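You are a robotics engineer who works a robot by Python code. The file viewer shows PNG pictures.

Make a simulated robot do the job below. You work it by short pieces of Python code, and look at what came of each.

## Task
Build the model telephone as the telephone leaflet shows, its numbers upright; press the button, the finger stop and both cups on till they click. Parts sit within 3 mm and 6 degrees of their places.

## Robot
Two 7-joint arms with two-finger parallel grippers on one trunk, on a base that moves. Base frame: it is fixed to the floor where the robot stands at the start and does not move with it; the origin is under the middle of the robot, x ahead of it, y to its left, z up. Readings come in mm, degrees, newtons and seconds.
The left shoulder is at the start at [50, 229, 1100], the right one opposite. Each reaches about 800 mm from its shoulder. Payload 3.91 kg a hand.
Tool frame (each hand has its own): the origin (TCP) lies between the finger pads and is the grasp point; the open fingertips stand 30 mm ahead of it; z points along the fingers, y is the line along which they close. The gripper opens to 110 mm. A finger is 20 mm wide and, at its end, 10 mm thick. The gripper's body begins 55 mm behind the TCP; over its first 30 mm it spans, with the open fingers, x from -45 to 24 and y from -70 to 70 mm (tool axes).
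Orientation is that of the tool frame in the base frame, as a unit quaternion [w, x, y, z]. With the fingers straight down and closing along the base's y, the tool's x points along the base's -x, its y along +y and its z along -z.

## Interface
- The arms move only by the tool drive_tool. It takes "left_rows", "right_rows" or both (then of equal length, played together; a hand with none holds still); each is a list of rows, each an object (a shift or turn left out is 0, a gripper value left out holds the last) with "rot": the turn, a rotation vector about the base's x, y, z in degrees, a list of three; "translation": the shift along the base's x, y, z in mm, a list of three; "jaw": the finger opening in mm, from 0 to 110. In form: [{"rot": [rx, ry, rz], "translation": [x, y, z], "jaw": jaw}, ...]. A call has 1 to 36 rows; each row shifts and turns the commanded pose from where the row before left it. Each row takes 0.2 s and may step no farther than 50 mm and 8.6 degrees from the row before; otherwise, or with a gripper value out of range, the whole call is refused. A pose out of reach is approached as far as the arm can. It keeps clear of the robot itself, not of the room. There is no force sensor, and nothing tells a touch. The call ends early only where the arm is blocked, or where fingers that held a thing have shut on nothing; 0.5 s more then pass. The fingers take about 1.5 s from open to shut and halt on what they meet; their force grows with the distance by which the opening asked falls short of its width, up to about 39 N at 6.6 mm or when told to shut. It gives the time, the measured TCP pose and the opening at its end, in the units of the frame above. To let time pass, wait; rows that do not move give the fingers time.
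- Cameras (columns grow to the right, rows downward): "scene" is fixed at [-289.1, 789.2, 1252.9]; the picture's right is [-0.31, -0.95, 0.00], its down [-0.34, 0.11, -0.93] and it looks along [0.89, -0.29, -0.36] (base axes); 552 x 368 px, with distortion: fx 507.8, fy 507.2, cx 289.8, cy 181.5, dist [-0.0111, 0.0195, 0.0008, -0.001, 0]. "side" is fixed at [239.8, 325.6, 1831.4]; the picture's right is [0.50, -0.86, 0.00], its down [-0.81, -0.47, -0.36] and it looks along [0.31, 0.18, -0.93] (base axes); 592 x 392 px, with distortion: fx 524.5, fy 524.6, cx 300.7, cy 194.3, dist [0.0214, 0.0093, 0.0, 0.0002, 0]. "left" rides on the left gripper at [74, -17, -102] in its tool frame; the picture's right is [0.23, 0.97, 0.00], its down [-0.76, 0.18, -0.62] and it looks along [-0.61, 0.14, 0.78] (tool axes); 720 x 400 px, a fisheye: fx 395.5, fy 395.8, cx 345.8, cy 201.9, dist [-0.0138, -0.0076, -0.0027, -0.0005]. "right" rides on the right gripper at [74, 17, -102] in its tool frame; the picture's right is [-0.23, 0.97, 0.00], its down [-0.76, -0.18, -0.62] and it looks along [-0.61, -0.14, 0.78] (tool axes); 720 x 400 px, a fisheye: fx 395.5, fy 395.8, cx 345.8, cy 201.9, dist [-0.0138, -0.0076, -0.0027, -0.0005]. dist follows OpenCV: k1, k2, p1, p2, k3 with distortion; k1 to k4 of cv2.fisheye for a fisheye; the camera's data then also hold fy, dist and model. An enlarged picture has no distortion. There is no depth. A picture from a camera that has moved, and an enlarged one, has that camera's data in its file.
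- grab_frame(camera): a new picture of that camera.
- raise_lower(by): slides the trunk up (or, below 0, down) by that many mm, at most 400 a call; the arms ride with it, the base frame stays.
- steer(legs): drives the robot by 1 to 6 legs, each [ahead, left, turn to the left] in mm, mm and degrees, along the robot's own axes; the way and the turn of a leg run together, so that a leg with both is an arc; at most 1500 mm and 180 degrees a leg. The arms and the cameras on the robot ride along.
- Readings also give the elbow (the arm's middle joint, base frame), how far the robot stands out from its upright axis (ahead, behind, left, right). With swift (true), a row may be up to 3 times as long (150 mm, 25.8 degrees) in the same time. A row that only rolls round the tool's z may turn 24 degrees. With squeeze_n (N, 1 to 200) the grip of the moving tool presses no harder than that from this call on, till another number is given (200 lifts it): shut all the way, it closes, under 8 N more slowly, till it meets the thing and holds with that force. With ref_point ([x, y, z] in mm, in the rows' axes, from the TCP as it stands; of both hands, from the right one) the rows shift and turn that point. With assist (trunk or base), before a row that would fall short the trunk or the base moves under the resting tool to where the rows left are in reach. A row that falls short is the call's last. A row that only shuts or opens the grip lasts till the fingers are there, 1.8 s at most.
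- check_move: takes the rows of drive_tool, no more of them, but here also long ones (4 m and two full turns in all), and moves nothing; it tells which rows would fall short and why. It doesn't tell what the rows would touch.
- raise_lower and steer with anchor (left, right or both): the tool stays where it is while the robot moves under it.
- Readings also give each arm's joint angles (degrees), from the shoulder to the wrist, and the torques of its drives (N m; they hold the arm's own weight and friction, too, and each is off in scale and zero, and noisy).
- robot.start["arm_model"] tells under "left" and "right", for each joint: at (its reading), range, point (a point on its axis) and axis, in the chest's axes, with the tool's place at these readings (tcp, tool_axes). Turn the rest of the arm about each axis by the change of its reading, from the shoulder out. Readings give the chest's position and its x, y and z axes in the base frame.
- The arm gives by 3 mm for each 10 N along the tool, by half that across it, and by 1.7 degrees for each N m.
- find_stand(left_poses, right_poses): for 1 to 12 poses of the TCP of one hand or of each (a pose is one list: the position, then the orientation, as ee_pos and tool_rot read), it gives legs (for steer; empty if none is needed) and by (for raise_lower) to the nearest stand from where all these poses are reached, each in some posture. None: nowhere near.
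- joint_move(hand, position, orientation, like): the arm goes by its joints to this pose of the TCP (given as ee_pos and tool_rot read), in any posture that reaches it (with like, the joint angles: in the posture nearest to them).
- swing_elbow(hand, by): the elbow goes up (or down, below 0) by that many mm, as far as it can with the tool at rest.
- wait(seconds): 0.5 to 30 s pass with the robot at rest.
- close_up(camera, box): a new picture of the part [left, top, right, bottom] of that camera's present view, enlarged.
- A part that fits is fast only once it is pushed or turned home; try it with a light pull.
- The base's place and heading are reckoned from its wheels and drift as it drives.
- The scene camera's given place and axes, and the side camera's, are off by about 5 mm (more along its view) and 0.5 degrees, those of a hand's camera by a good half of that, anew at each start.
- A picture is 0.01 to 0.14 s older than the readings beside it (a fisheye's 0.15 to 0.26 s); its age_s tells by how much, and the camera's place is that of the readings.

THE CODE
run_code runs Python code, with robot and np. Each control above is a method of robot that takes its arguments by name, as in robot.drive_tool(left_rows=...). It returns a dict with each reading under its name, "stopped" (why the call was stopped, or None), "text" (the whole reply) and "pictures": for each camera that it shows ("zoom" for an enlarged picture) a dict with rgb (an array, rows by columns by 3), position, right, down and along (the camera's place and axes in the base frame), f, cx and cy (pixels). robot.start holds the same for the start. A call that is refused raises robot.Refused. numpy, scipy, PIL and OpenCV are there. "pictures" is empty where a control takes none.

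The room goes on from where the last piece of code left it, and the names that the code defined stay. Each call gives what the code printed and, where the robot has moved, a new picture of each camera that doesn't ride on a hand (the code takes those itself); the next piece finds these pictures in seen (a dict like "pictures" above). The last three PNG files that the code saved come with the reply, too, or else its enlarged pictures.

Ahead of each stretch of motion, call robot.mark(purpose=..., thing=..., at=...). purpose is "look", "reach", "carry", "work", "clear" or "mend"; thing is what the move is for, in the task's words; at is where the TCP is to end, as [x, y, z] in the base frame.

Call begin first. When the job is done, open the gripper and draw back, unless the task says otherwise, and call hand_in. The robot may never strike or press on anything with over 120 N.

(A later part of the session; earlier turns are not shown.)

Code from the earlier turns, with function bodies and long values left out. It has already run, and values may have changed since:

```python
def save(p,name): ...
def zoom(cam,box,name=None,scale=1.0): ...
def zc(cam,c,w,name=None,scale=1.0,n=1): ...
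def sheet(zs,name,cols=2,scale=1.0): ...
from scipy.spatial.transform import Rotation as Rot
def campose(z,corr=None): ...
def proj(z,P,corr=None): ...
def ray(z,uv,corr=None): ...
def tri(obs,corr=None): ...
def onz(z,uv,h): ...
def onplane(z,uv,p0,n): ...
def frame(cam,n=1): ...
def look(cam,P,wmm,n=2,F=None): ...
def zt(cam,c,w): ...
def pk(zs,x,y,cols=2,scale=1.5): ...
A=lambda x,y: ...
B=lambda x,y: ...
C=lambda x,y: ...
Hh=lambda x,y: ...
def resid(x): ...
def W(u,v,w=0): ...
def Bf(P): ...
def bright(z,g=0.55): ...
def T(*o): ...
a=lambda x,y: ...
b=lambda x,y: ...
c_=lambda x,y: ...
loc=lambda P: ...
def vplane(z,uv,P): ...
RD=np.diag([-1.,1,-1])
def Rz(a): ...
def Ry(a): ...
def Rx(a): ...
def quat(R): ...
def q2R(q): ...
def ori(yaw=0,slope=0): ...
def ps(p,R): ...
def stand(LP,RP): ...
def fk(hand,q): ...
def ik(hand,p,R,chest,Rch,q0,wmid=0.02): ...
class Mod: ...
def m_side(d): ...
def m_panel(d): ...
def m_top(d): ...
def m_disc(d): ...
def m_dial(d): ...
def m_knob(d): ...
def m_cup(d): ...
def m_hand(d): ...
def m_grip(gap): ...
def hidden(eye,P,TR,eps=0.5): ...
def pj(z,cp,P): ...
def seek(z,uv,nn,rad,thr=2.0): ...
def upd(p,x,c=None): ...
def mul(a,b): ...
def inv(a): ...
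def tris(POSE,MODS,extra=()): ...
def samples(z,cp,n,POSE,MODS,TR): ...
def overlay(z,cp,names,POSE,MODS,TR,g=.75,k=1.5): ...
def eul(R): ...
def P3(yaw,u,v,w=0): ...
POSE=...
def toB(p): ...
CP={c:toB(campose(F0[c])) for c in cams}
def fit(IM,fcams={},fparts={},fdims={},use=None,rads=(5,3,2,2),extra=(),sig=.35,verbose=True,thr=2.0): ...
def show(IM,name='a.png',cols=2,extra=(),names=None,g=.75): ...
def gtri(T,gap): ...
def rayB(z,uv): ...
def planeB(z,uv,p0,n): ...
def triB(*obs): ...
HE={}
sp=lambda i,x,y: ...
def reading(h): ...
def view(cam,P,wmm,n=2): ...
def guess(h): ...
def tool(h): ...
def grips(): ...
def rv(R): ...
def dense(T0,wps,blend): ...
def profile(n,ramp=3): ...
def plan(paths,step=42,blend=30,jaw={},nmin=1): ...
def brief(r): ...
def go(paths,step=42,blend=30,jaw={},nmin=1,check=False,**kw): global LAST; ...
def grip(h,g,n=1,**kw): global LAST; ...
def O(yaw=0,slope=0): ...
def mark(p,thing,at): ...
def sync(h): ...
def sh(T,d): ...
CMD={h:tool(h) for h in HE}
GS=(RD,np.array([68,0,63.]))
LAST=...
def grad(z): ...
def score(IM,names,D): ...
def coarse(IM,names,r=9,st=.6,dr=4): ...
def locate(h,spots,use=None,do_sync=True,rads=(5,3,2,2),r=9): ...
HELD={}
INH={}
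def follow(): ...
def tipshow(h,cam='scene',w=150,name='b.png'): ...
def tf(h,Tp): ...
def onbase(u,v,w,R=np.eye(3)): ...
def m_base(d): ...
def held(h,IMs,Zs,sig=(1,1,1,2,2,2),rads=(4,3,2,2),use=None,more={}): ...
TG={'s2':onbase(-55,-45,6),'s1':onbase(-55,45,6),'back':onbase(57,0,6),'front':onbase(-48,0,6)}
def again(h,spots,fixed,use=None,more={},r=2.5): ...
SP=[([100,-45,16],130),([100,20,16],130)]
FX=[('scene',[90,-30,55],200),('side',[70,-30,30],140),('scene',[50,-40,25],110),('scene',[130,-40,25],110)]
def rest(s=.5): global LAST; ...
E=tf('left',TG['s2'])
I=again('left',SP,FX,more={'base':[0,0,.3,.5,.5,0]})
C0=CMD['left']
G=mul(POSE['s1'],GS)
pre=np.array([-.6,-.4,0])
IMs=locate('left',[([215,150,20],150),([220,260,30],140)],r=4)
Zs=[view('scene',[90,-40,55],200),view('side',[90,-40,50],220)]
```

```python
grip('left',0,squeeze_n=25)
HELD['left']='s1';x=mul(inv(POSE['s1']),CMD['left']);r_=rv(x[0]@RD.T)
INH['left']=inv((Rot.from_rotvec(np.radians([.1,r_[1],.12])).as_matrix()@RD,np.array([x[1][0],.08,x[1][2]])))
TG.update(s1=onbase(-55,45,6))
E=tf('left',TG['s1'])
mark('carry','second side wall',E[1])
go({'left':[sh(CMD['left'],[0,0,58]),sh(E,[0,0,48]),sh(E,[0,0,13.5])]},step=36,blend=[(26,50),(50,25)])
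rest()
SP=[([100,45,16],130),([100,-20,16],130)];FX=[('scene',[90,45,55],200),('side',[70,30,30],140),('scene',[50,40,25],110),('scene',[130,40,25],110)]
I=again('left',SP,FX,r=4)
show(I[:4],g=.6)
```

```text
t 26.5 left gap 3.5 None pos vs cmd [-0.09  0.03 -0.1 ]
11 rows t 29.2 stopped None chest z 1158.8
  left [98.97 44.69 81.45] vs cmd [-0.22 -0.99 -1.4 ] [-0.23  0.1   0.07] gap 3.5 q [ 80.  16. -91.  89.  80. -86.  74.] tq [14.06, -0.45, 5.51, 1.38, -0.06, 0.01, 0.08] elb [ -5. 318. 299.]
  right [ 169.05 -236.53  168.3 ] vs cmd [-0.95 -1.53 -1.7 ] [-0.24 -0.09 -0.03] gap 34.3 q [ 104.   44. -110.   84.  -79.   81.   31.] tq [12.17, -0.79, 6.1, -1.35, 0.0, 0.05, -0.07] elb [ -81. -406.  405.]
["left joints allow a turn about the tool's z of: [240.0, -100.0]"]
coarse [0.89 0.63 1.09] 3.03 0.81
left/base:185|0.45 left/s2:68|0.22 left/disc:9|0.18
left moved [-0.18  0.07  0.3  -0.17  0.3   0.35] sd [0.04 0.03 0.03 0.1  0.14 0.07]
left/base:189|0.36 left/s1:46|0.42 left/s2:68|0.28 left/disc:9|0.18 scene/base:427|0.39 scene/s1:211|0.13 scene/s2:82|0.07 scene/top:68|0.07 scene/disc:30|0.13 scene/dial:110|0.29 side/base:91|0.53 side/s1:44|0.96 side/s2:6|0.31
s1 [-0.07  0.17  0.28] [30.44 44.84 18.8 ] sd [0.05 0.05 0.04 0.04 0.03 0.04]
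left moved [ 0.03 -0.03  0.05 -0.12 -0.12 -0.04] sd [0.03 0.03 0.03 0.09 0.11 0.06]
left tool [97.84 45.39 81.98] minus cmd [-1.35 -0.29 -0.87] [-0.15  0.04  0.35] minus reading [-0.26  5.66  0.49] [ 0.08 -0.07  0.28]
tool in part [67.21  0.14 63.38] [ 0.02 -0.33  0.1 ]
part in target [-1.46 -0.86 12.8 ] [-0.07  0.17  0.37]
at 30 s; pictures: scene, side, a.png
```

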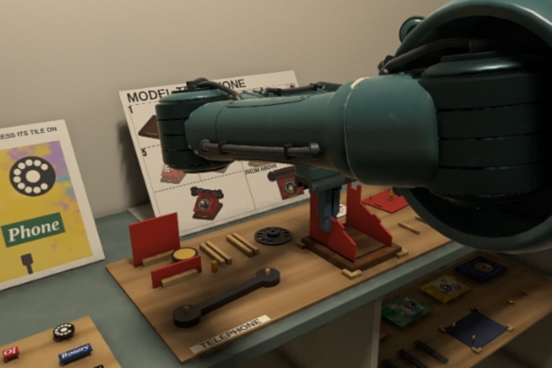

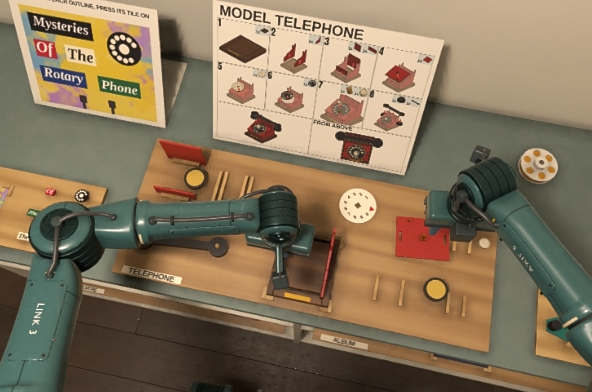

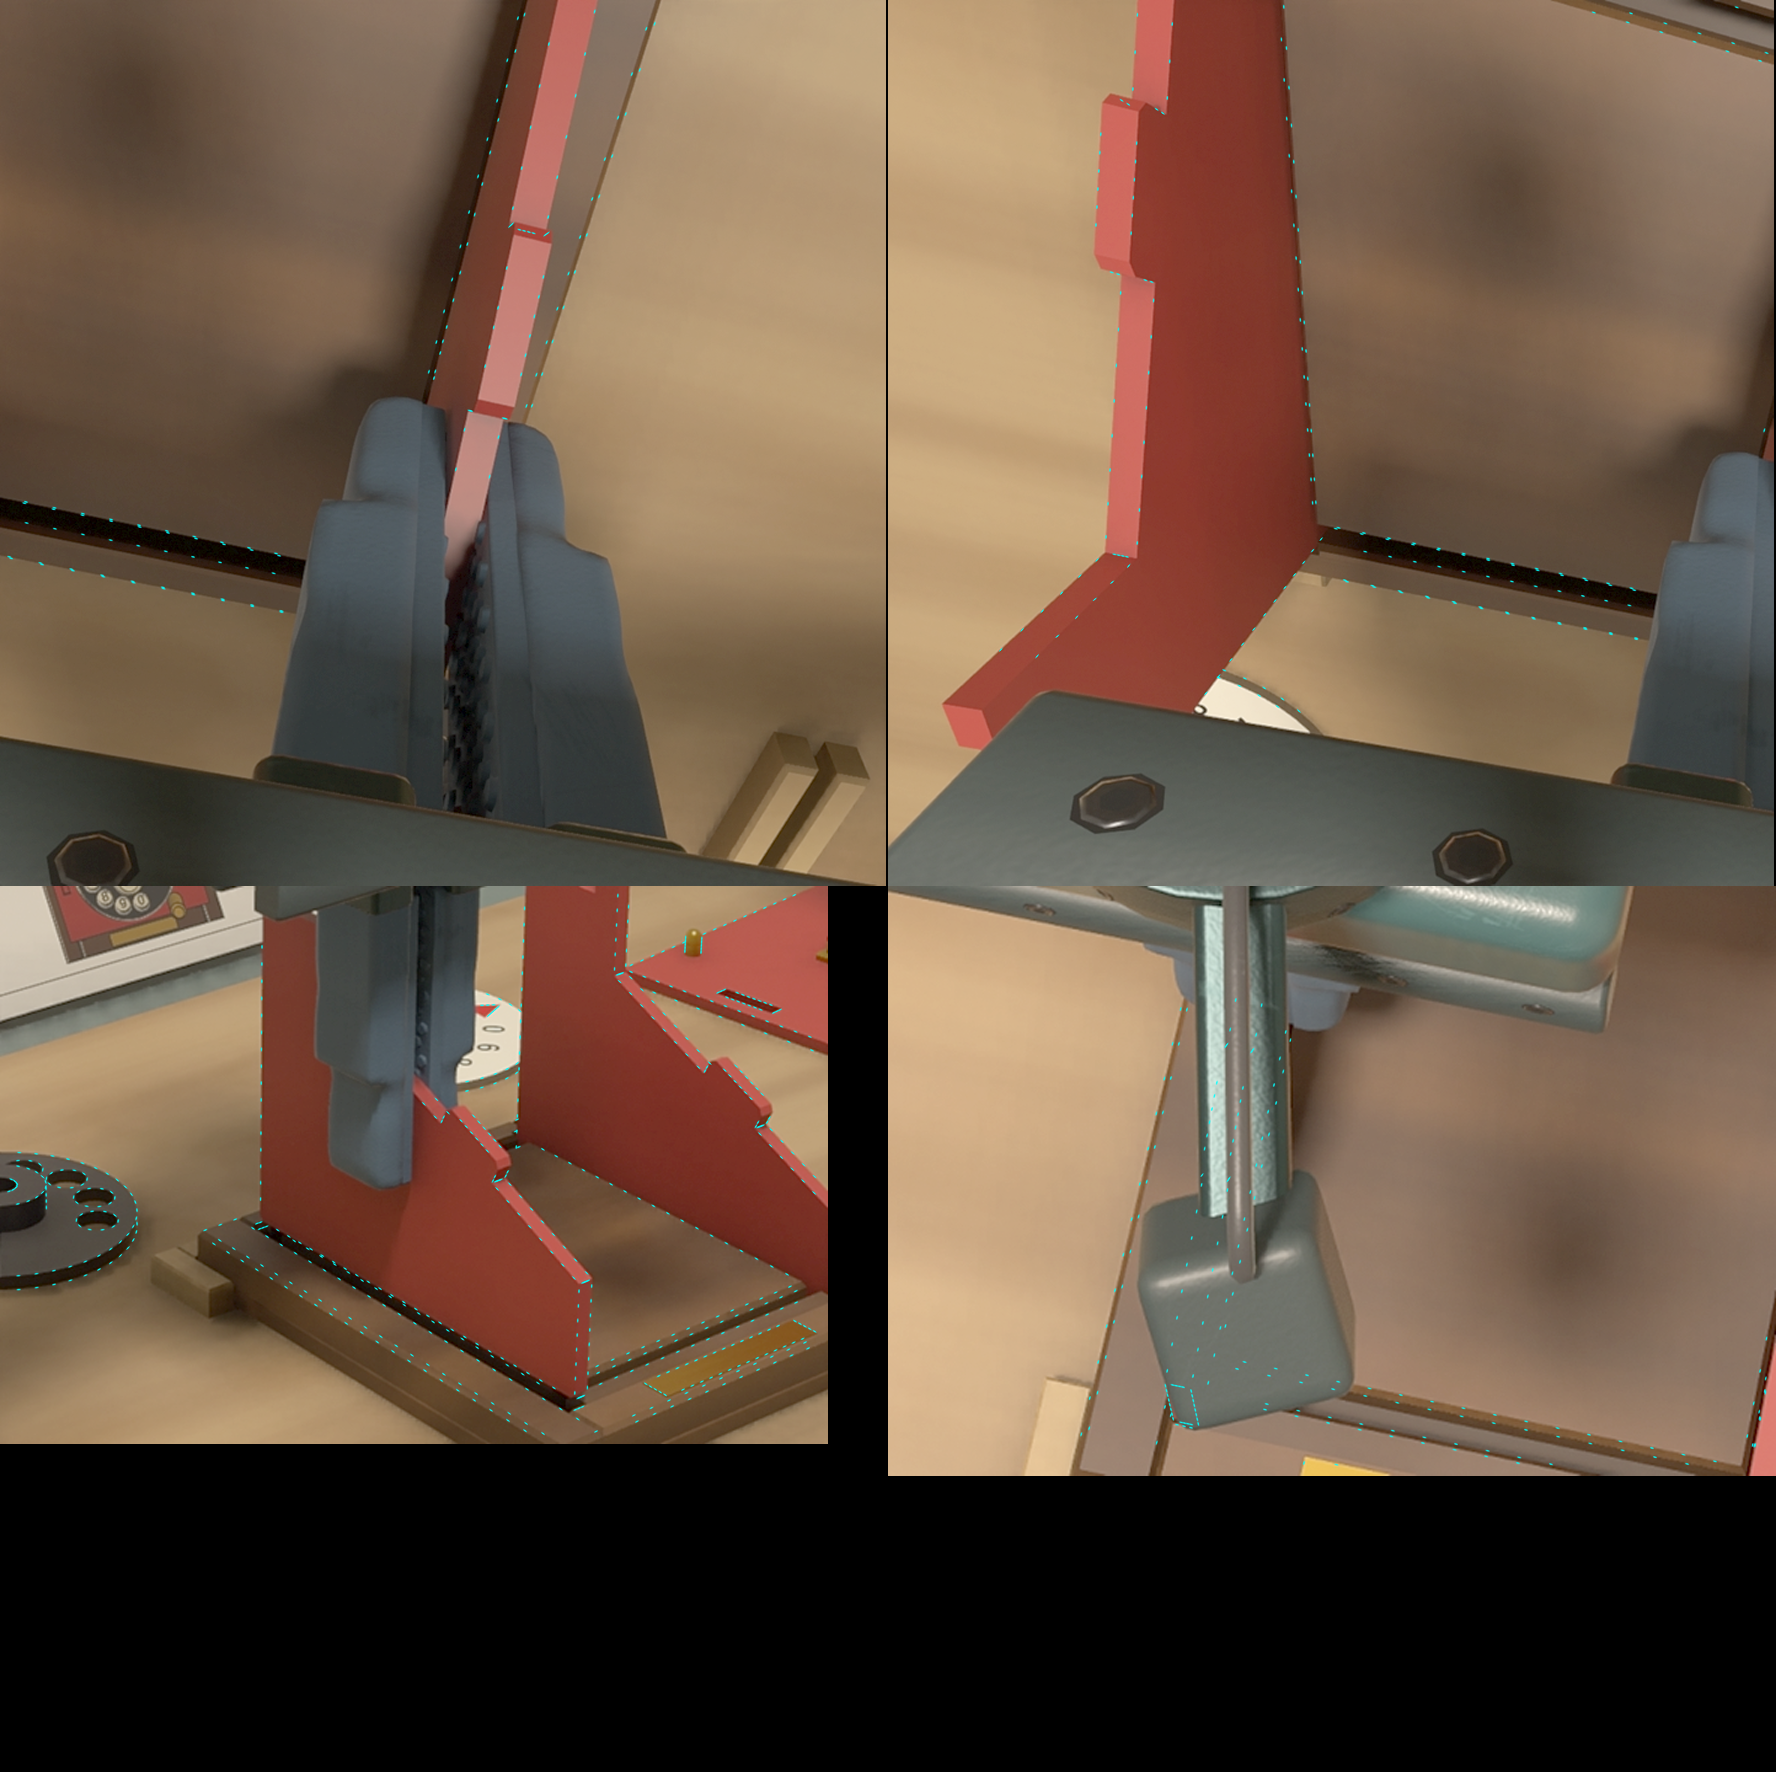

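```python
def grips(z=None):
    out=[gtri(tool(h),LAST[h+'_finger_gap']) for h in HE]
    if z is not None:
        for h,s in(('left',-1),('right',1)):
            if z['cam']==h: continue
            m=Mod();m.box(62,103,s*-2,s*38,-135,-92);m.box(24,75,s*-3,s*24,-150,-115);m.drum((0,0),45,45,-250,-110);m.done();T=tool(h);out.append(m.tri@T[0].T+T[1])
    return out
s=open('lib2.py').read().replace("grips())","grips(z))");open('lib2.py','w').write(s);exec(s)
E=tf('left',TG['s1'])
go({'left':[sh(E,[0,0,11]),sh(E,[0,0,-.3])]},step=4,blend=.8)
rest()
I=again('left',SP,FX,more={'base':[0,0,.3,.5,.5,0]})
show([I[0],I[2]],g=.6)
```

```text
6 rows t 31.1 stopped None chest z 1158.8
  left [99.9  46.49 69.98] vs cmd [0.78 0.75 0.89] [ 0.29  0.05 -0.48] gap 3.5 q [ 79.  16. -92.  88.  79. -85.  73.] tq [13.3, -0.87, 5.45, 0.89, 0.04, -0.08, 0.01] elb [ -6. 319. 292.]
  right [ 169.05 -236.53  168.2 ] vs cmd [-0.95 -1.53 -1.8 ] [-0.24 -0.09 -0.03] gap 34.3 q [ 104.   44. -110.   84.  -79.   81.   31.] tq [12.34, -1.1, 5.92, -1.19, 0.01, 0.01, -0.05] elb [ -81. -406.  405.]
["left joints allow a turn about the tool's z of: [240.0, -100.0]"]
coarse [-0.1   0.49  0.58] 3.02 1.02
left/base:191|0.59 left/s2:60|0.33
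left moved [-0.04 -0.3  -0.03 -0.85  0.14 -0.25] sd [0.07 0.04 0.04 0.13 0.21 0.09]
left/base:181|0.40 left/s1:36|0.32 left/s2:59|0.36 scene/base:393|0.38 scene/s1:162|0.21 scene/s2:84|0.08 scene/top:68|0.07 scene/disc:27|0.13 scene/dial:108|0.30 side/base:39|0.37 side/s2:6|0.30
s1 [-0.02 -0.48 -0.19] [32.54 45.29  5.68] sd [0.13 0.13 0.04 0.06 0.06 0.09]
base [0.   0.   0.03] [86.88  0.76  0.  ] sd [0.03 0.02 0.03]
left moved [-0.06 -0.02 -0.03 -0.08  0.23  0.03] sd [0.06 0.04 0.03 0.1  0.18 0.08]
left tool [98.89 45.36 68.67] minus cmd [-0.22 -0.38 -0.41] [-0.1  -0.33 -0.07] minus reading [-1.27  4.53 -0.82] [-0.39 -0.38  0.41]
tool in part [66.88  0.27 62.43] [-0.06 -0.18  0.14]
part in target [ 0.64 -0.41 -0.32] [-0.02 -0.48 -0.11]
at 32 s; pictures: scene, side, a.png
```

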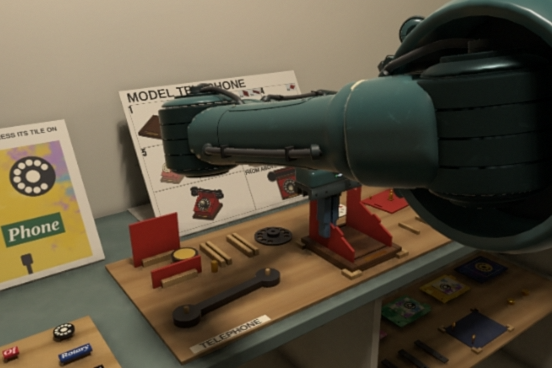

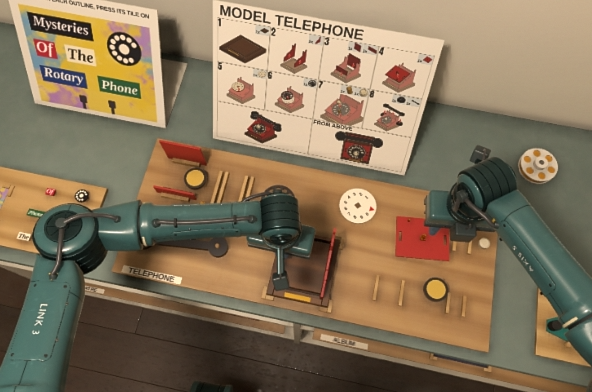

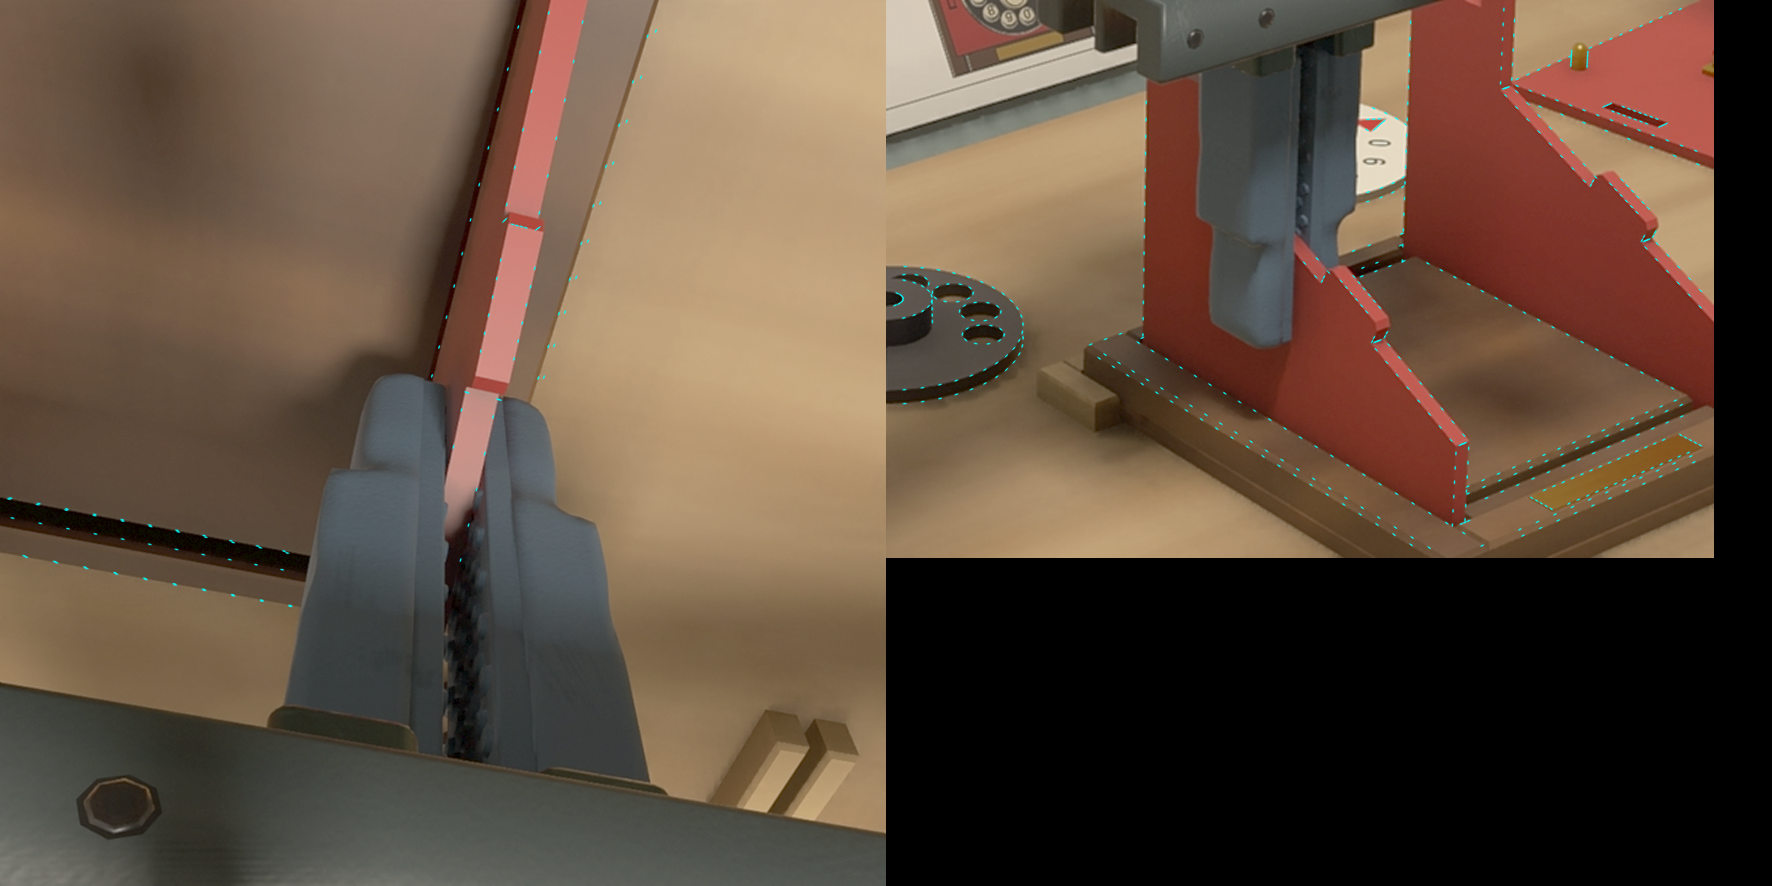

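```python
C0=CMD['left']
mark('clear','second side wall',C0[1]+[0,0,80])
grip('left',24); HELD.pop('left')
GB=(O(-90),np.array([0,0,88.]))
G=mul(POSE['back'],GB)
mark('reach','back panel',G[1])
paths={'left':[sh(C0,[-3,0,90]),sh(G,[0,0,68]),sh(G,[0,0,16])]}
go(paths,step=45,blend=[(35,60),(60,28)],check=True)
go(paths,step=45,blend=[(35,60),(60,28)])
rest(); CP['left']=mul(CMD['left'],HE['left'])
IMs=locate('left',[([230,270,30],170),([215,200,10],200)],r=7)
print('to grasp',G[1]-CMD['left'][1])
def phone(parts,extra=[]):
    Zs=[view('scene',[90,30,55],190),view('scene',[70,-20,45],150),view('side',[65,0,30],160),view('side',[125,0,70],160)]+extra
    fit(Zs,{},{'base':[0,0,.3,.5,.5,0],**{n:[1,1,1,1,1,1] for n in parts}},use=['base']+parts)
    return Zs
Zs=phone(['s1','s2'])
show(IMs+Zs[2:])
```

```text
t 32.3 left gap 23.4 None pos vs cmd [0. 0. 0.]
17 rows every row is in reach
17 rows t 36.4 stopped None chest z 1158.9
  left [261.54 291.15 103.17] vs cmd [-1.02  0.79 -0.83] [ 0.39 -0.15 -0.32] gap 23.4 q [ 83.  28. -87.  50.  85. -86. -68.] tq [16.24, -0.1, 4.01, 0.38, -0.07, 0.01, 0.12] elb [-22. 379. 317.]
  right [ 169.05 -236.53  168.2 ] vs cmd [-0.95 -1.53 -1.8 ] [-0.24 -0.09 -0.03] gap 34.3 q [ 104.   44. -110.   84.  -79.   81.   31.] tq [12.45, -1.51, 6.14, -1.24, 0.03, 0.05, -0.08] elb [ -81. -406.  405.]
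["left joints allow a turn about the tool's z of: [100.0, -240.0]"]
coarse [ 0.26 -1.41  1.49] 2.82 0.69
left/back:137|0.13 left/front:89|0.29 left/stop:106|0.19 left/cupL:140|0.20 left/hand:85|0.14
left moved [ 0.46 -0.17 -0.05 -0.41 -1.69  1.37] sd [0.03 0.03 0.02 0.09 0.11 0.11]
left tool [262.13 290.9  103.36] minus cmd [-0.43  0.53 -0.64] [ 0.46 -0.17 -0.05] minus reading [-0.57  4.56 -0.93] [ 0.07 -0.02  0.18]
to grasp [  0.43  -0.53 -15.36]
scene/base:307|0.28 scene/s1:194|0.19 scene/s2:169|0.13 side/base:440|0.30 side/s1:170|0.21 side/s2:201|0.36
base [ 0.    0.   -0.11] [86.9   0.65  0.  ] sd [0.02 0.02 0.02]
s1 [ 0.    0.09 -0.2 ] [32.07 45.77  6.09] sd [0.05 0.05 0.03 0.03 0.03 0.03]
s2 [-0.07  0.13  0.1 ] [ 31.84 -44.51   6.11] sd [0.04 0.06 0.03 0.04 0.02 0.04]
at 37 s; pictures: scene, side, a.png
```

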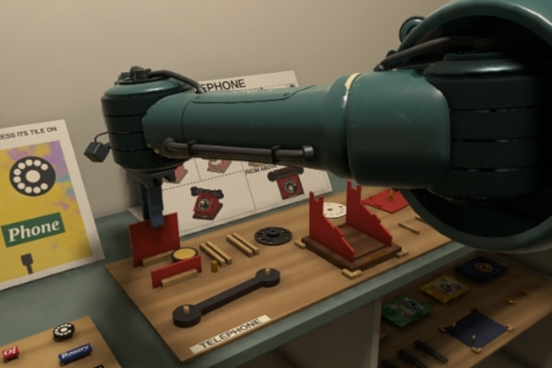

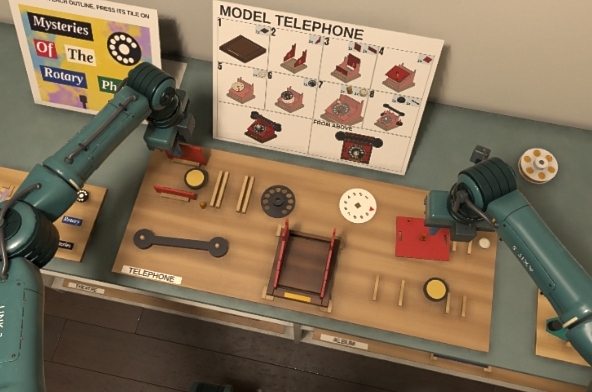

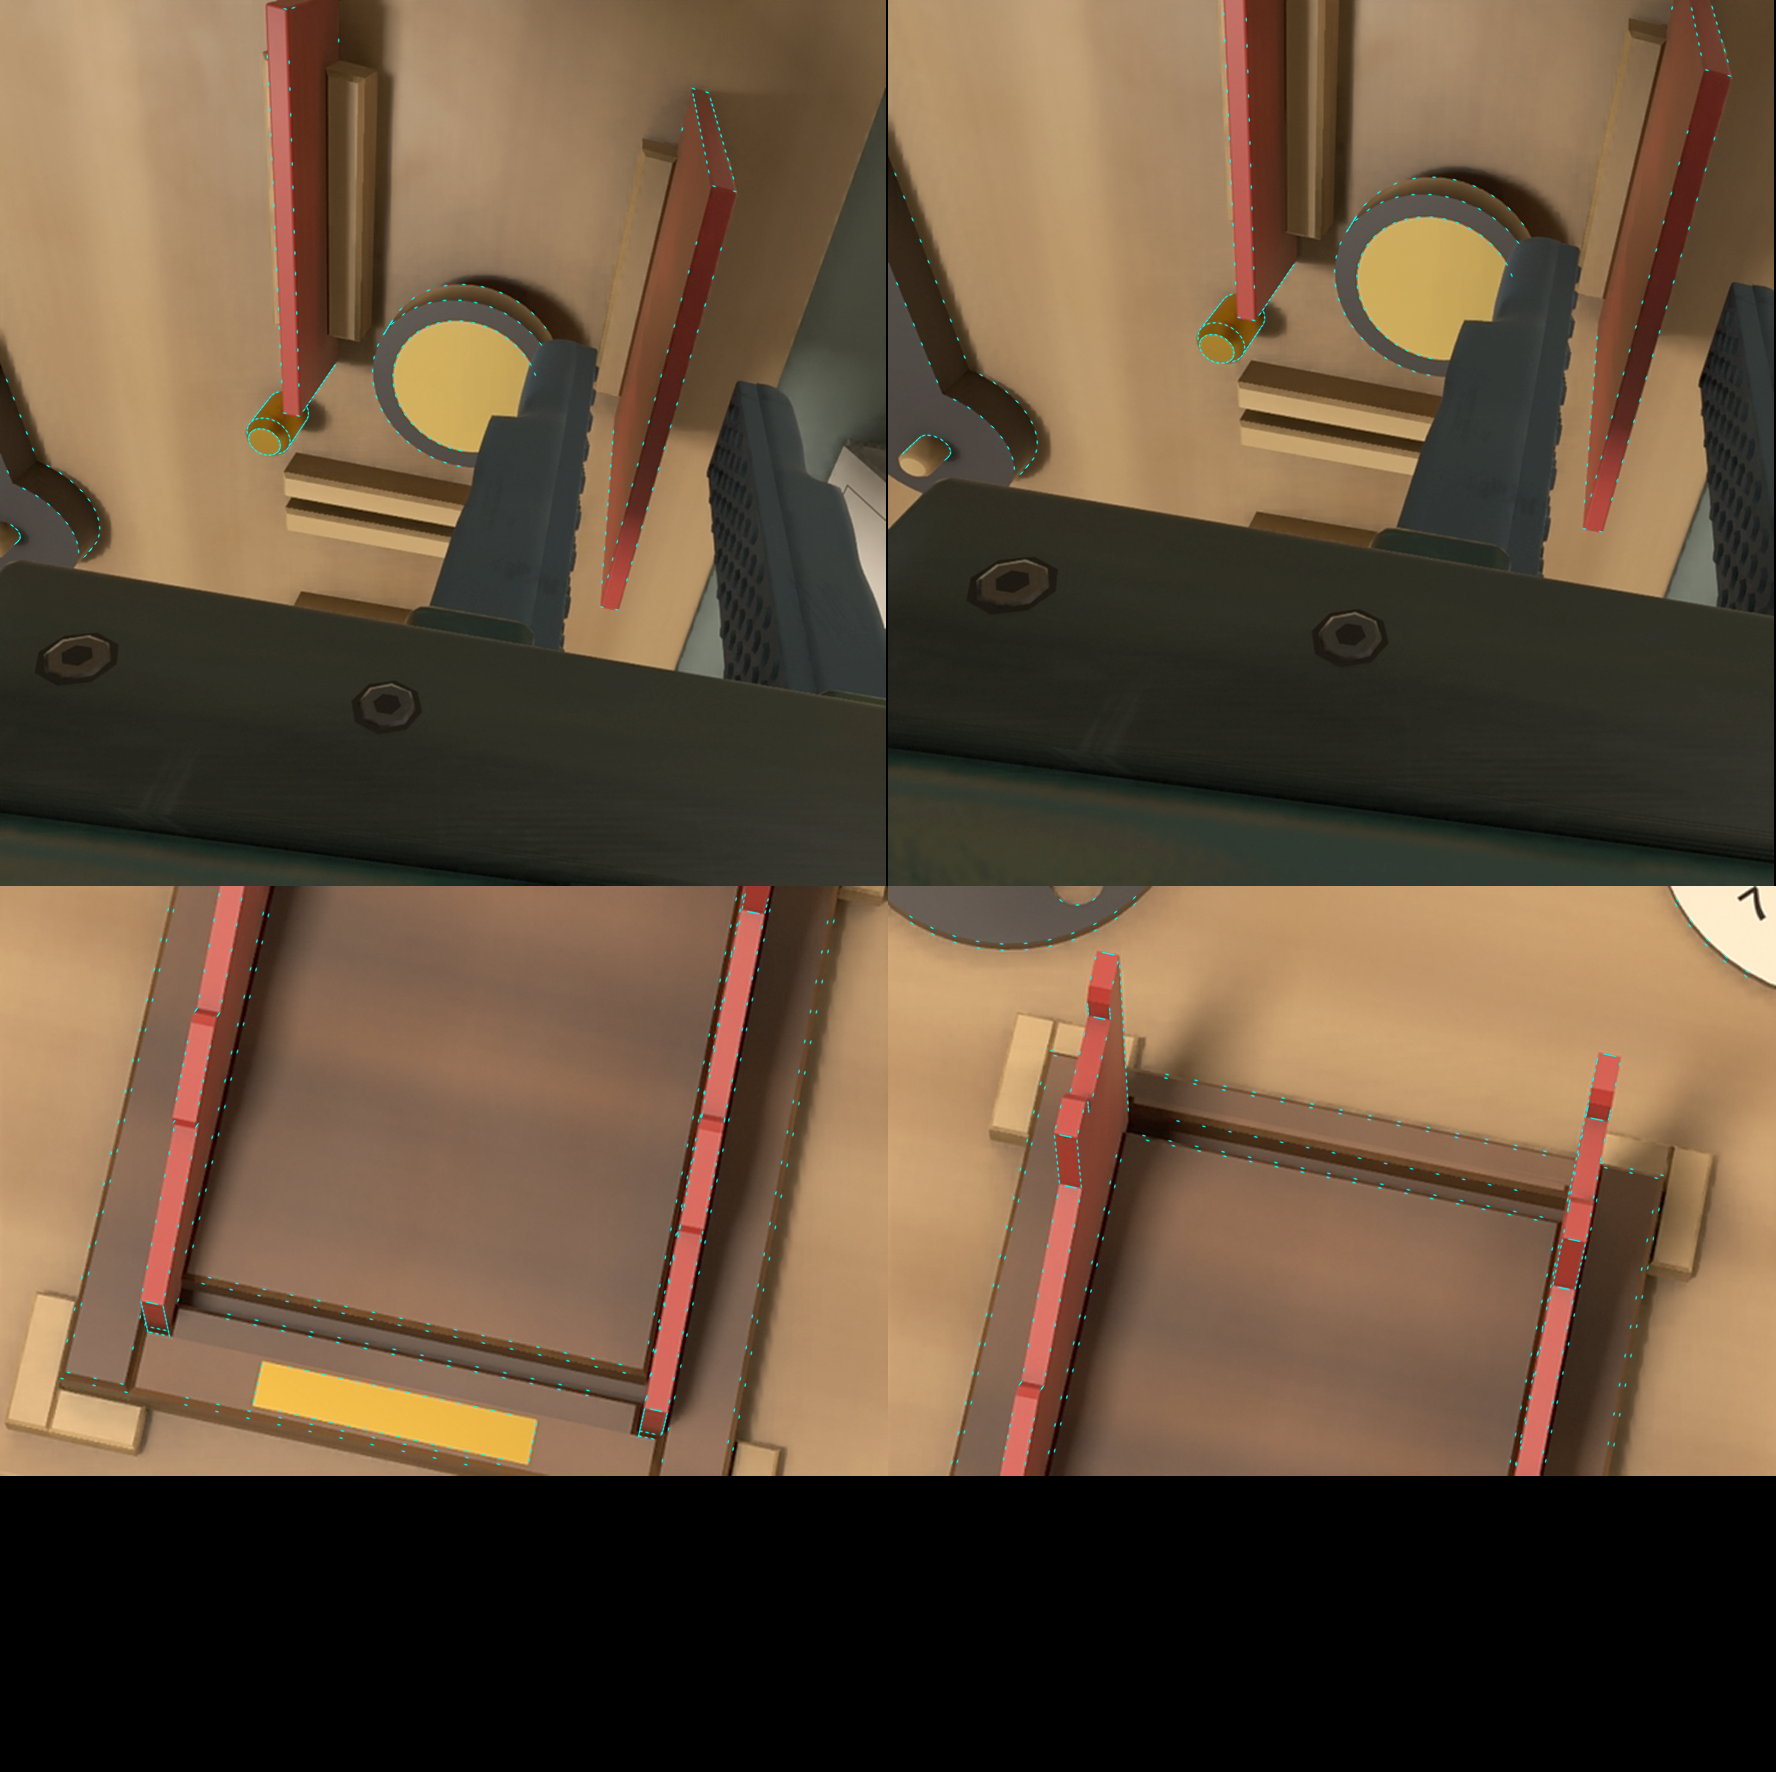

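```python
go({'left':[G]},step=9)
grip('left',0,squeeze_n=25)
CP['left']=mul(CMD['left'],HE['left'])
IMs=locate('left',[([230,270,30],170),([215,200,10],200)],use=[n for n in POSE if n!='back'],r=3)
HELD['left']='back'
Zs=[view('scene',[262,290,40],170)]
held('left',IMs,Zs,sig=(.05,1,1,1,.1,.05),use=['back','front','cupL','stop','hand'])
TG.update(back=onbase(57,0,6),front=onbase(-48,0,6))
def rel(n,d,yaw=0): return mul(TG[n],(Rz(yaw),np.array(d,float)))
mark('carry','back panel',tf('left',TG['back'])[1])
go({'left':[sh(CMD['left'],[0,0,50]),tf('left',rel('back',[62,14,32],-12)),tf('left',rel('back',[19,1.5,15],-12))]},step=38,blend=[(26,50),(60,25)])
rest()
SP=[([120,0,40],150),([200,-40,10],200)];FX=[('scene',[150,0,65],170),('side',[150,10,60],170)]
I=again('left',SP,FX,r=5)
show(I[:4],g=.6)
```

```text
2 rows t 37.7 stopped None chest z 1158.9
  left [264.15 289.37  87.36] vs cmd [ 1.59 -0.99 -0.64] [-0.03 -0.16 -0.23] gap 23.4 q [ 81.  27. -87.  49.  85. -84. -69.] tq [16.93, 0.1, 3.69, 0.8, -0.11, -0.07, 0.1] elb [-22. 378. 310.]
  right [ 169.05 -236.53  168.2 ] vs cmd [-0.95 -1.53 -1.8 ] [-0.24 -0.09 -0.03] gap 34.3 q [ 104.   44. -110.   84.  -79.   81.   31.] tq [12.3, -1.15, 6.17, -1.35, -0.02, 0.08, -0.07] elb [ -81. -406.  405.]
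["left joints allow a turn about the tool's z of: [100.0, -240.0]"]
t 38.8 left gap 2.8 None pos vs cmd [ 1.56 -1.09 -0.54]
coarse [0.04 0.45 0.29] 3.17 1.04
left/front:111|0.38 left/stop:105|0.17 left/cupL:210|0.13 left/hand:57|0.12
left moved [-0.06 -0.21 -0.02 -0.31  0.49  0.82] sd [0.07 0.04 0.03 0.13 0.21 0.15]
left tool [262.56 290.28  88.67] minus cmd [ 0.01 -0.08  0.67] [-0.06 -0.21 -0.02] minus reading [-2.13  5.56  0.27] [-0.04 -0.05  0.21]
left/back:66|0.27 left/front:111|0.38 left/cupL:210|0.13 left/stop:105|0.17 left/hand:57|0.10 scene/back:61|0.19 scene/front:46|0.35 scene/cupL:82|0.18
back [-0.03  0.1  -0.29] [262.17 290.52   0.02] sd [0.04 0.09 0.1  0.09 0.04 0.04]
left moved [ 0.01 -0.   -0.01  0.01 -0.01  0.04] sd [0.05 0.04 0.03 0.11 0.14 0.12]
left tool [262.57 290.28  88.7 ] minus cmd [0.01 0.   0.03] [ 0.01 -0.   -0.01] minus reading [-2.12  5.57  0.31] [-0.03 -0.05  0.2 ]
tool in part [ 0.25 -0.28 88.68] [  0.22  -0.27 -89.93]
part in target [117.76 290.11  -5.98] [-0.03  0.1  -0.19]
13 rows t 41.8 stopped None chest z 1160.1
  left [159.32   2.81 108.5 ] vs cmd [-3.76  1.12 -1.18] [ 0.16 -0.06  0.04] gap 3.3 q [ 83.   4. -89.  65.  83. -87. -40.] tq [14.95, -0.88, 5.11, 0.48, 0.08, -0.08, 0.01] elb [  5. 252. 313.]
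  right [ 169.05 -236.53  168.3 ] vs cmd [-0.95 -1.53 -1.7 ] [-0.24 -0.09 -0.03] gap 34.3 q [ 104.   44. -110.   84.  -79.   81.   31.] tq [12.32, -0.54, 6.04, -1.54, -0.02, 0.02, -0.07] elb [ -81. -406.  405.]
["left joints allow a turn about the tool's z of: [130.0, -210.0]"]
coarse [0.43 0.52 1.36] 2.99 0.91
left/base:361|0.34 left/s1:180|0.27 left/s2:67|0.14 left/disc:94|0.14 left/dial:31|0.17
left moved [ 0.02 -0.02  0.27 -0.04  0.19  0.45] sd [0.01 0.01 0.01 0.04 0.04 0.05]
left/base:361|0.35 left/s1:180|0.27 left/s2:67|0.15 left/back:96|0.28 left/disc:94|0.14 left/dial:31|0.17 scene/base:23|0.10 scene/s1:103|0.27 scene/s2:93|0.14 scene/back:66|0.35 scene/top:28|0.15 scene/disc:7|0.07 scene/dial:26|0.15 side/base:75|0.45 side/s1:41|0.24 side/s2:88|0.46 side/back:28|0.46 side/disc:14|0.12 side/dial:44|0.11
back [ -0.03  -0.16 -11.66] [163.35   1.34  19.89] sd [0.06 0.04 0.07 0.04 0.04 0.07]
left moved [ 0.   -0.   -0.   -0.   -0.01  0.01] sd [0.01 0.01 0.01 0.04 0.04 0.05]
left tool [163.01   1.4  108.75] minus cmd [-0.08 -0.28 -0.93] [ 0.03 -0.03  0.27] minus reading [1.48 4.2  0.56] [-0.24 -0.02  0.23]
tool in part [-0.1  -0.04 88.86] [  0.15  -0.11 -90.11]
part in target [19.45  0.83 13.89] [ -0.04  -0.16 -11.55]
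at 42 s; pictures: scene, side, a.png
```

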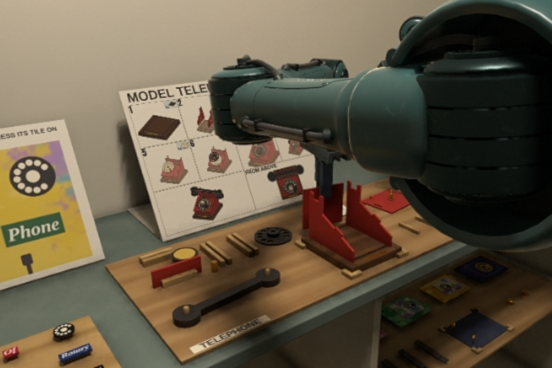

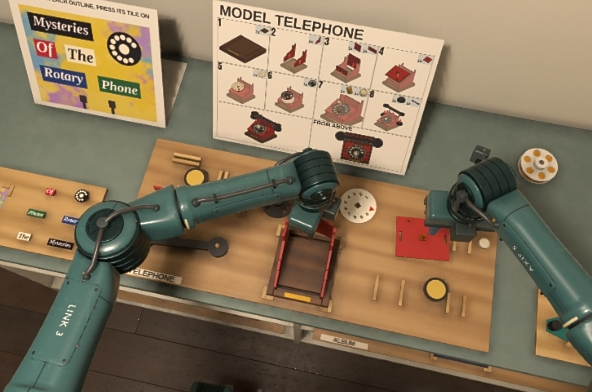

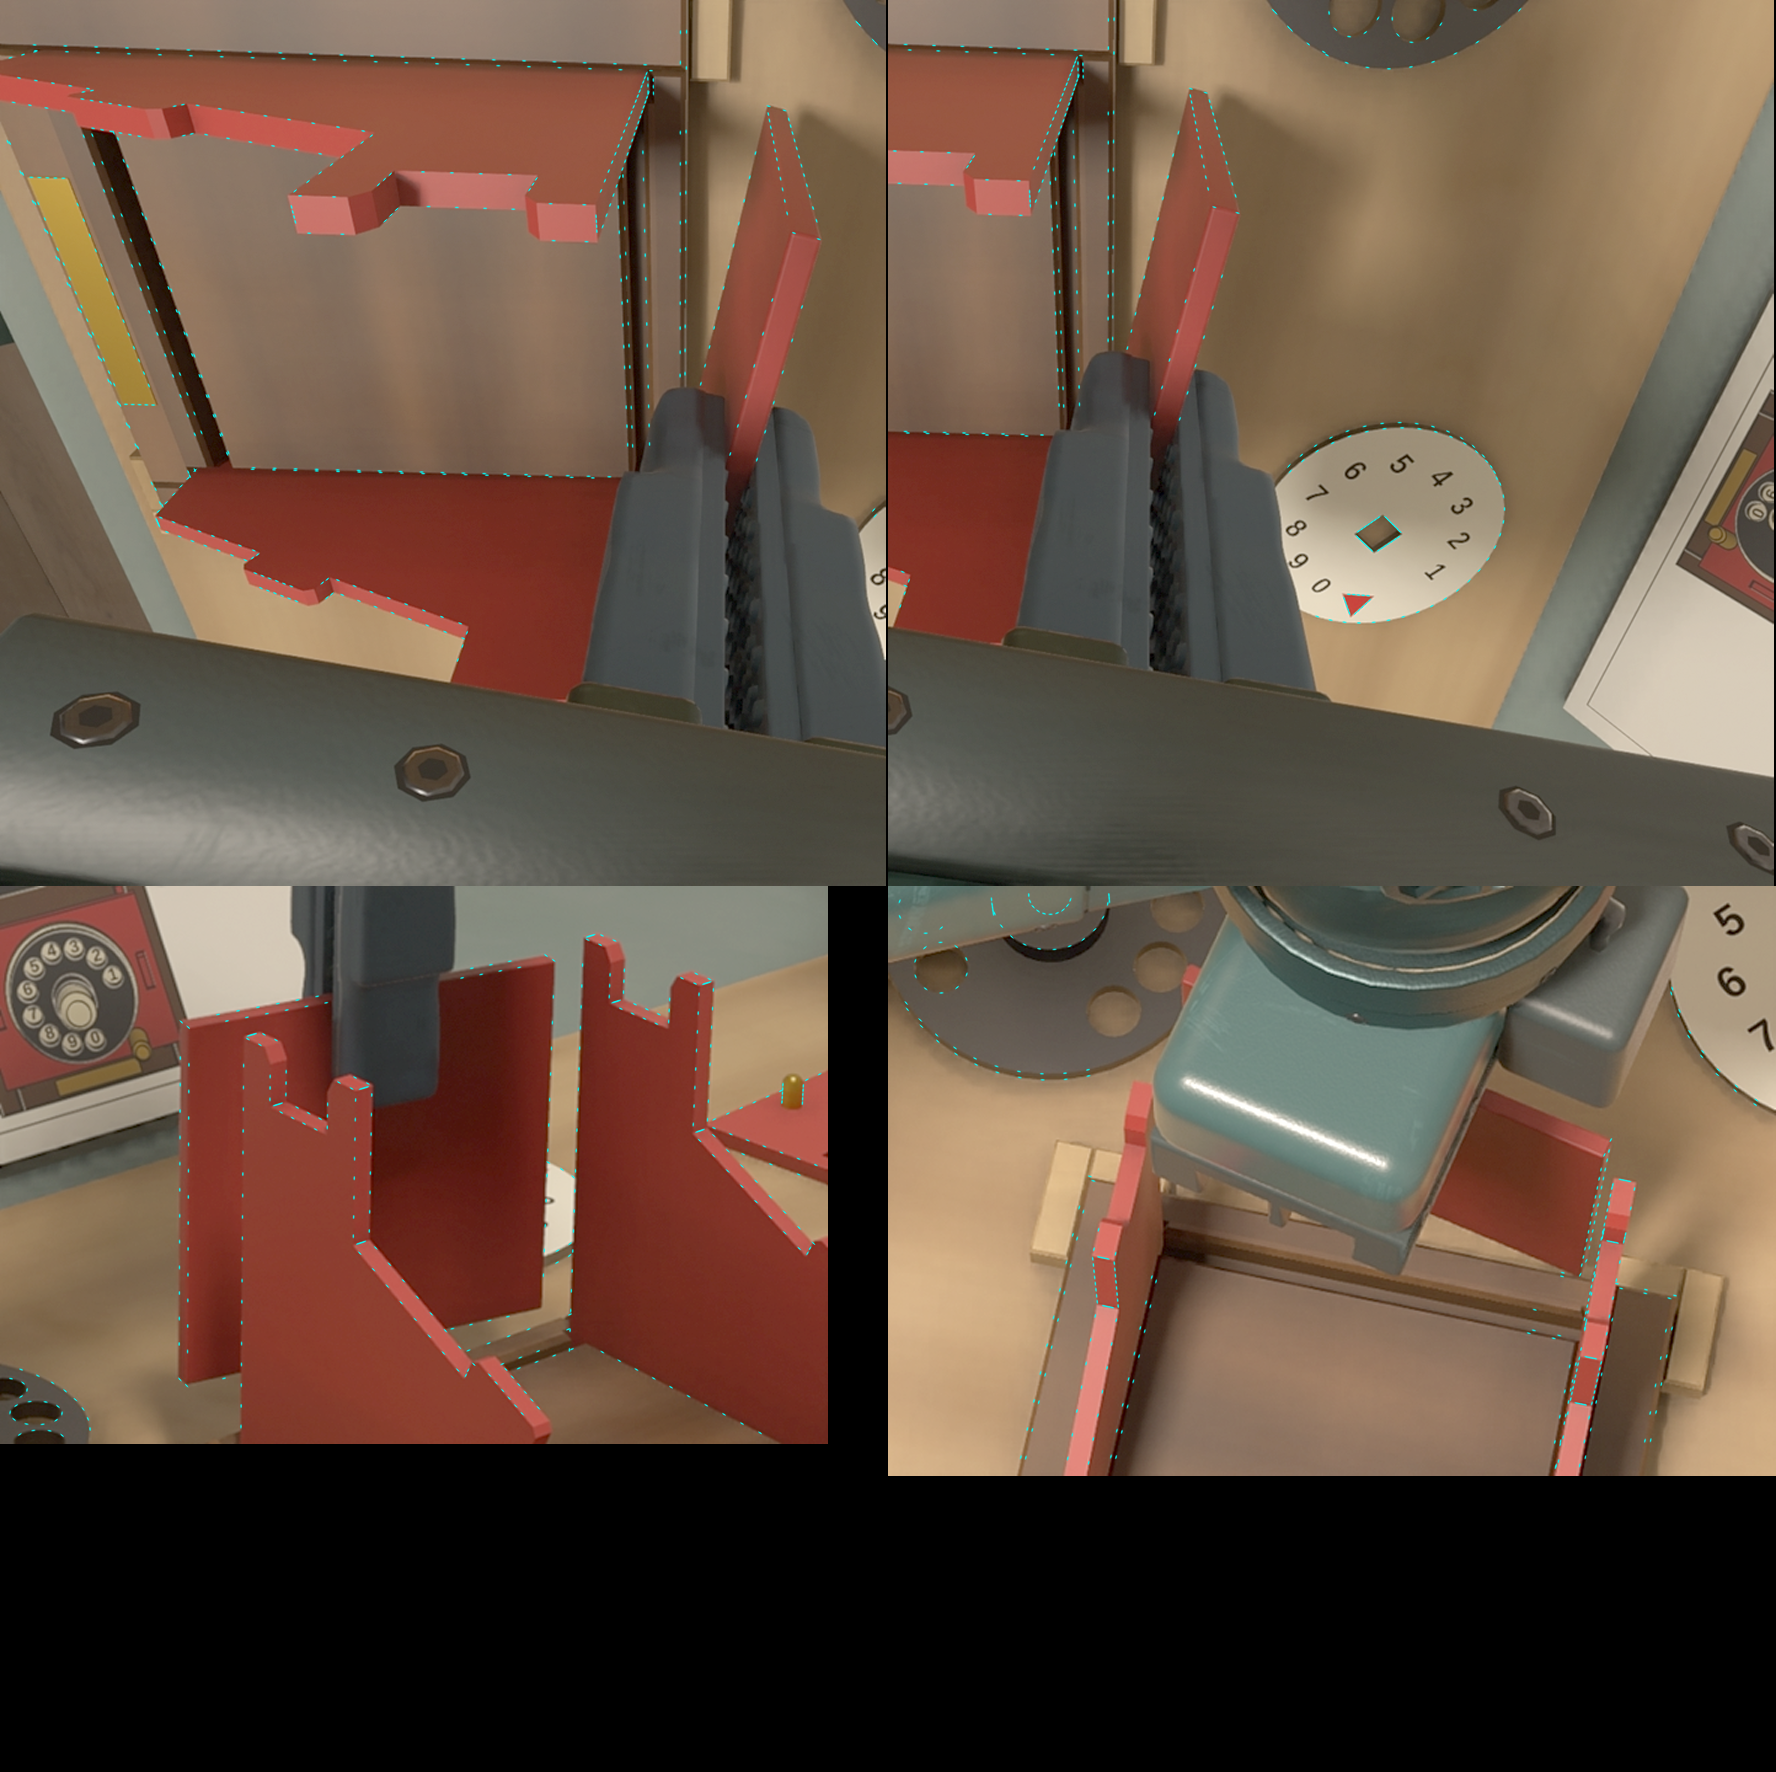

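```python
go({'left':[tf('left',rel('back',[4,.8,13],-11)),tf('left',rel('back',[1.5,-.55,12.5],-7)),tf('left',rel('back',[0.2,-.5,12],-2.5)),tf('left',rel('back',[0,-.1,11.6],0))]},step=12,blend=2)
rest()
SP=[([120,0,40],150),([190,-20,10],200)];FX=[('scene',[140,0,60],170),('side',[140,0,60],150)]
MW={'s1':[1,1,.3,.5,.5,.5],'s2':[1,1,.3,.5,.5,.5]}
I=again('left',SP,FX,r=3,more=MW)
show(I[:4],g=.6)
```

```text
9 rows t 44.6 stopped None chest z 1159.6
  left [145.64  -0.33 107.15] vs cmd [ 1.85 -0.73  0.69] [ 0.07  0.24 -0.61] gap 3.3 q [ 83.   5. -90.  70.  84. -87. -25.] tq [15.36, -0.65, 5.06, 0.53, 0.01, -0.05, 0.0] elb [  2. 261. 315.]
  right [ 169.05 -236.53  168.2 ] vs cmd [-0.95 -1.53 -1.8 ] [-0.24 -0.09 -0.03] gap 34.3 q [ 104.   44. -110.   84.  -79.   81.   31.] tq [12.51, -1.13, 6.01, -1.16, 0.0, 0.02, -0.07] elb [ -81. -406.  405.]
["left joints allow a turn about the tool's z of: [140.0, -200.0]"]
coarse [-0.84  0.23 -1.27] 2.85 1.03
left/base:227|0.46 left/s1:155|0.38 left/s2:26|0.93 left/disc:155|0.19 left/dial:87|0.20
left moved [ 0.06  0.16 -0.3   0.68 -0.13 -0.11] sd [0.01 0.01 0.01 0.04 0.04 0.04]
left/base:227|0.44 left/s1:153|0.26 left/s2:35|0.47 left/back:42|0.13 left/disc:155|0.18 left/dial:87|0.12 scene/base:29|0.56 scene/s1:115|0.27 scene/s2:14|0.44 scene/back:34|0.24 scene/top:37|0.16 scene/dial:23|0.35 side/base:55|0.36 side/s1:73|0.24 side/s2:12|0.74 side/back:2|0.79 side/disc:12|0.16 side/dial:19|0.25
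back [-0.07  0.16 -0.64] [144.3    0.15  18.51] sd [0.13 0.06 0.14 0.05 0.13 0.08]
s1 [ 0.08  0.01 -0.11] [32.1  45.69  6.09] sd [0.06 0.06 0.04 0.05 0.05 0.05]
s2 [-0.3   0.18 -0.49] [ 32.31 -44.25   6.32] sd [0.17 0.1  0.17 0.08 0.11 0.13]
left moved [ 0.04 -0.03  0.01 -0.15 -0.14  0.06] sd [0.02 0.02 0.01 0.07 0.06 0.04]
left tool [144.55  -0.01 107.51] minus cmd [ 0.76 -0.41  1.05] [ 0.1   0.13 -0.29] minus reading [0.36 4.42 1.12] [ 0.13 -0.04  0.32]
tool in part [ 0.01 -0.27 89.  ] [  0.32   0.   -89.87]
part in target [ 0.4  -0.4  12.51] [-0.07  0.16 -0.53]
at 45 s; pictures: scene, side, a.png
```

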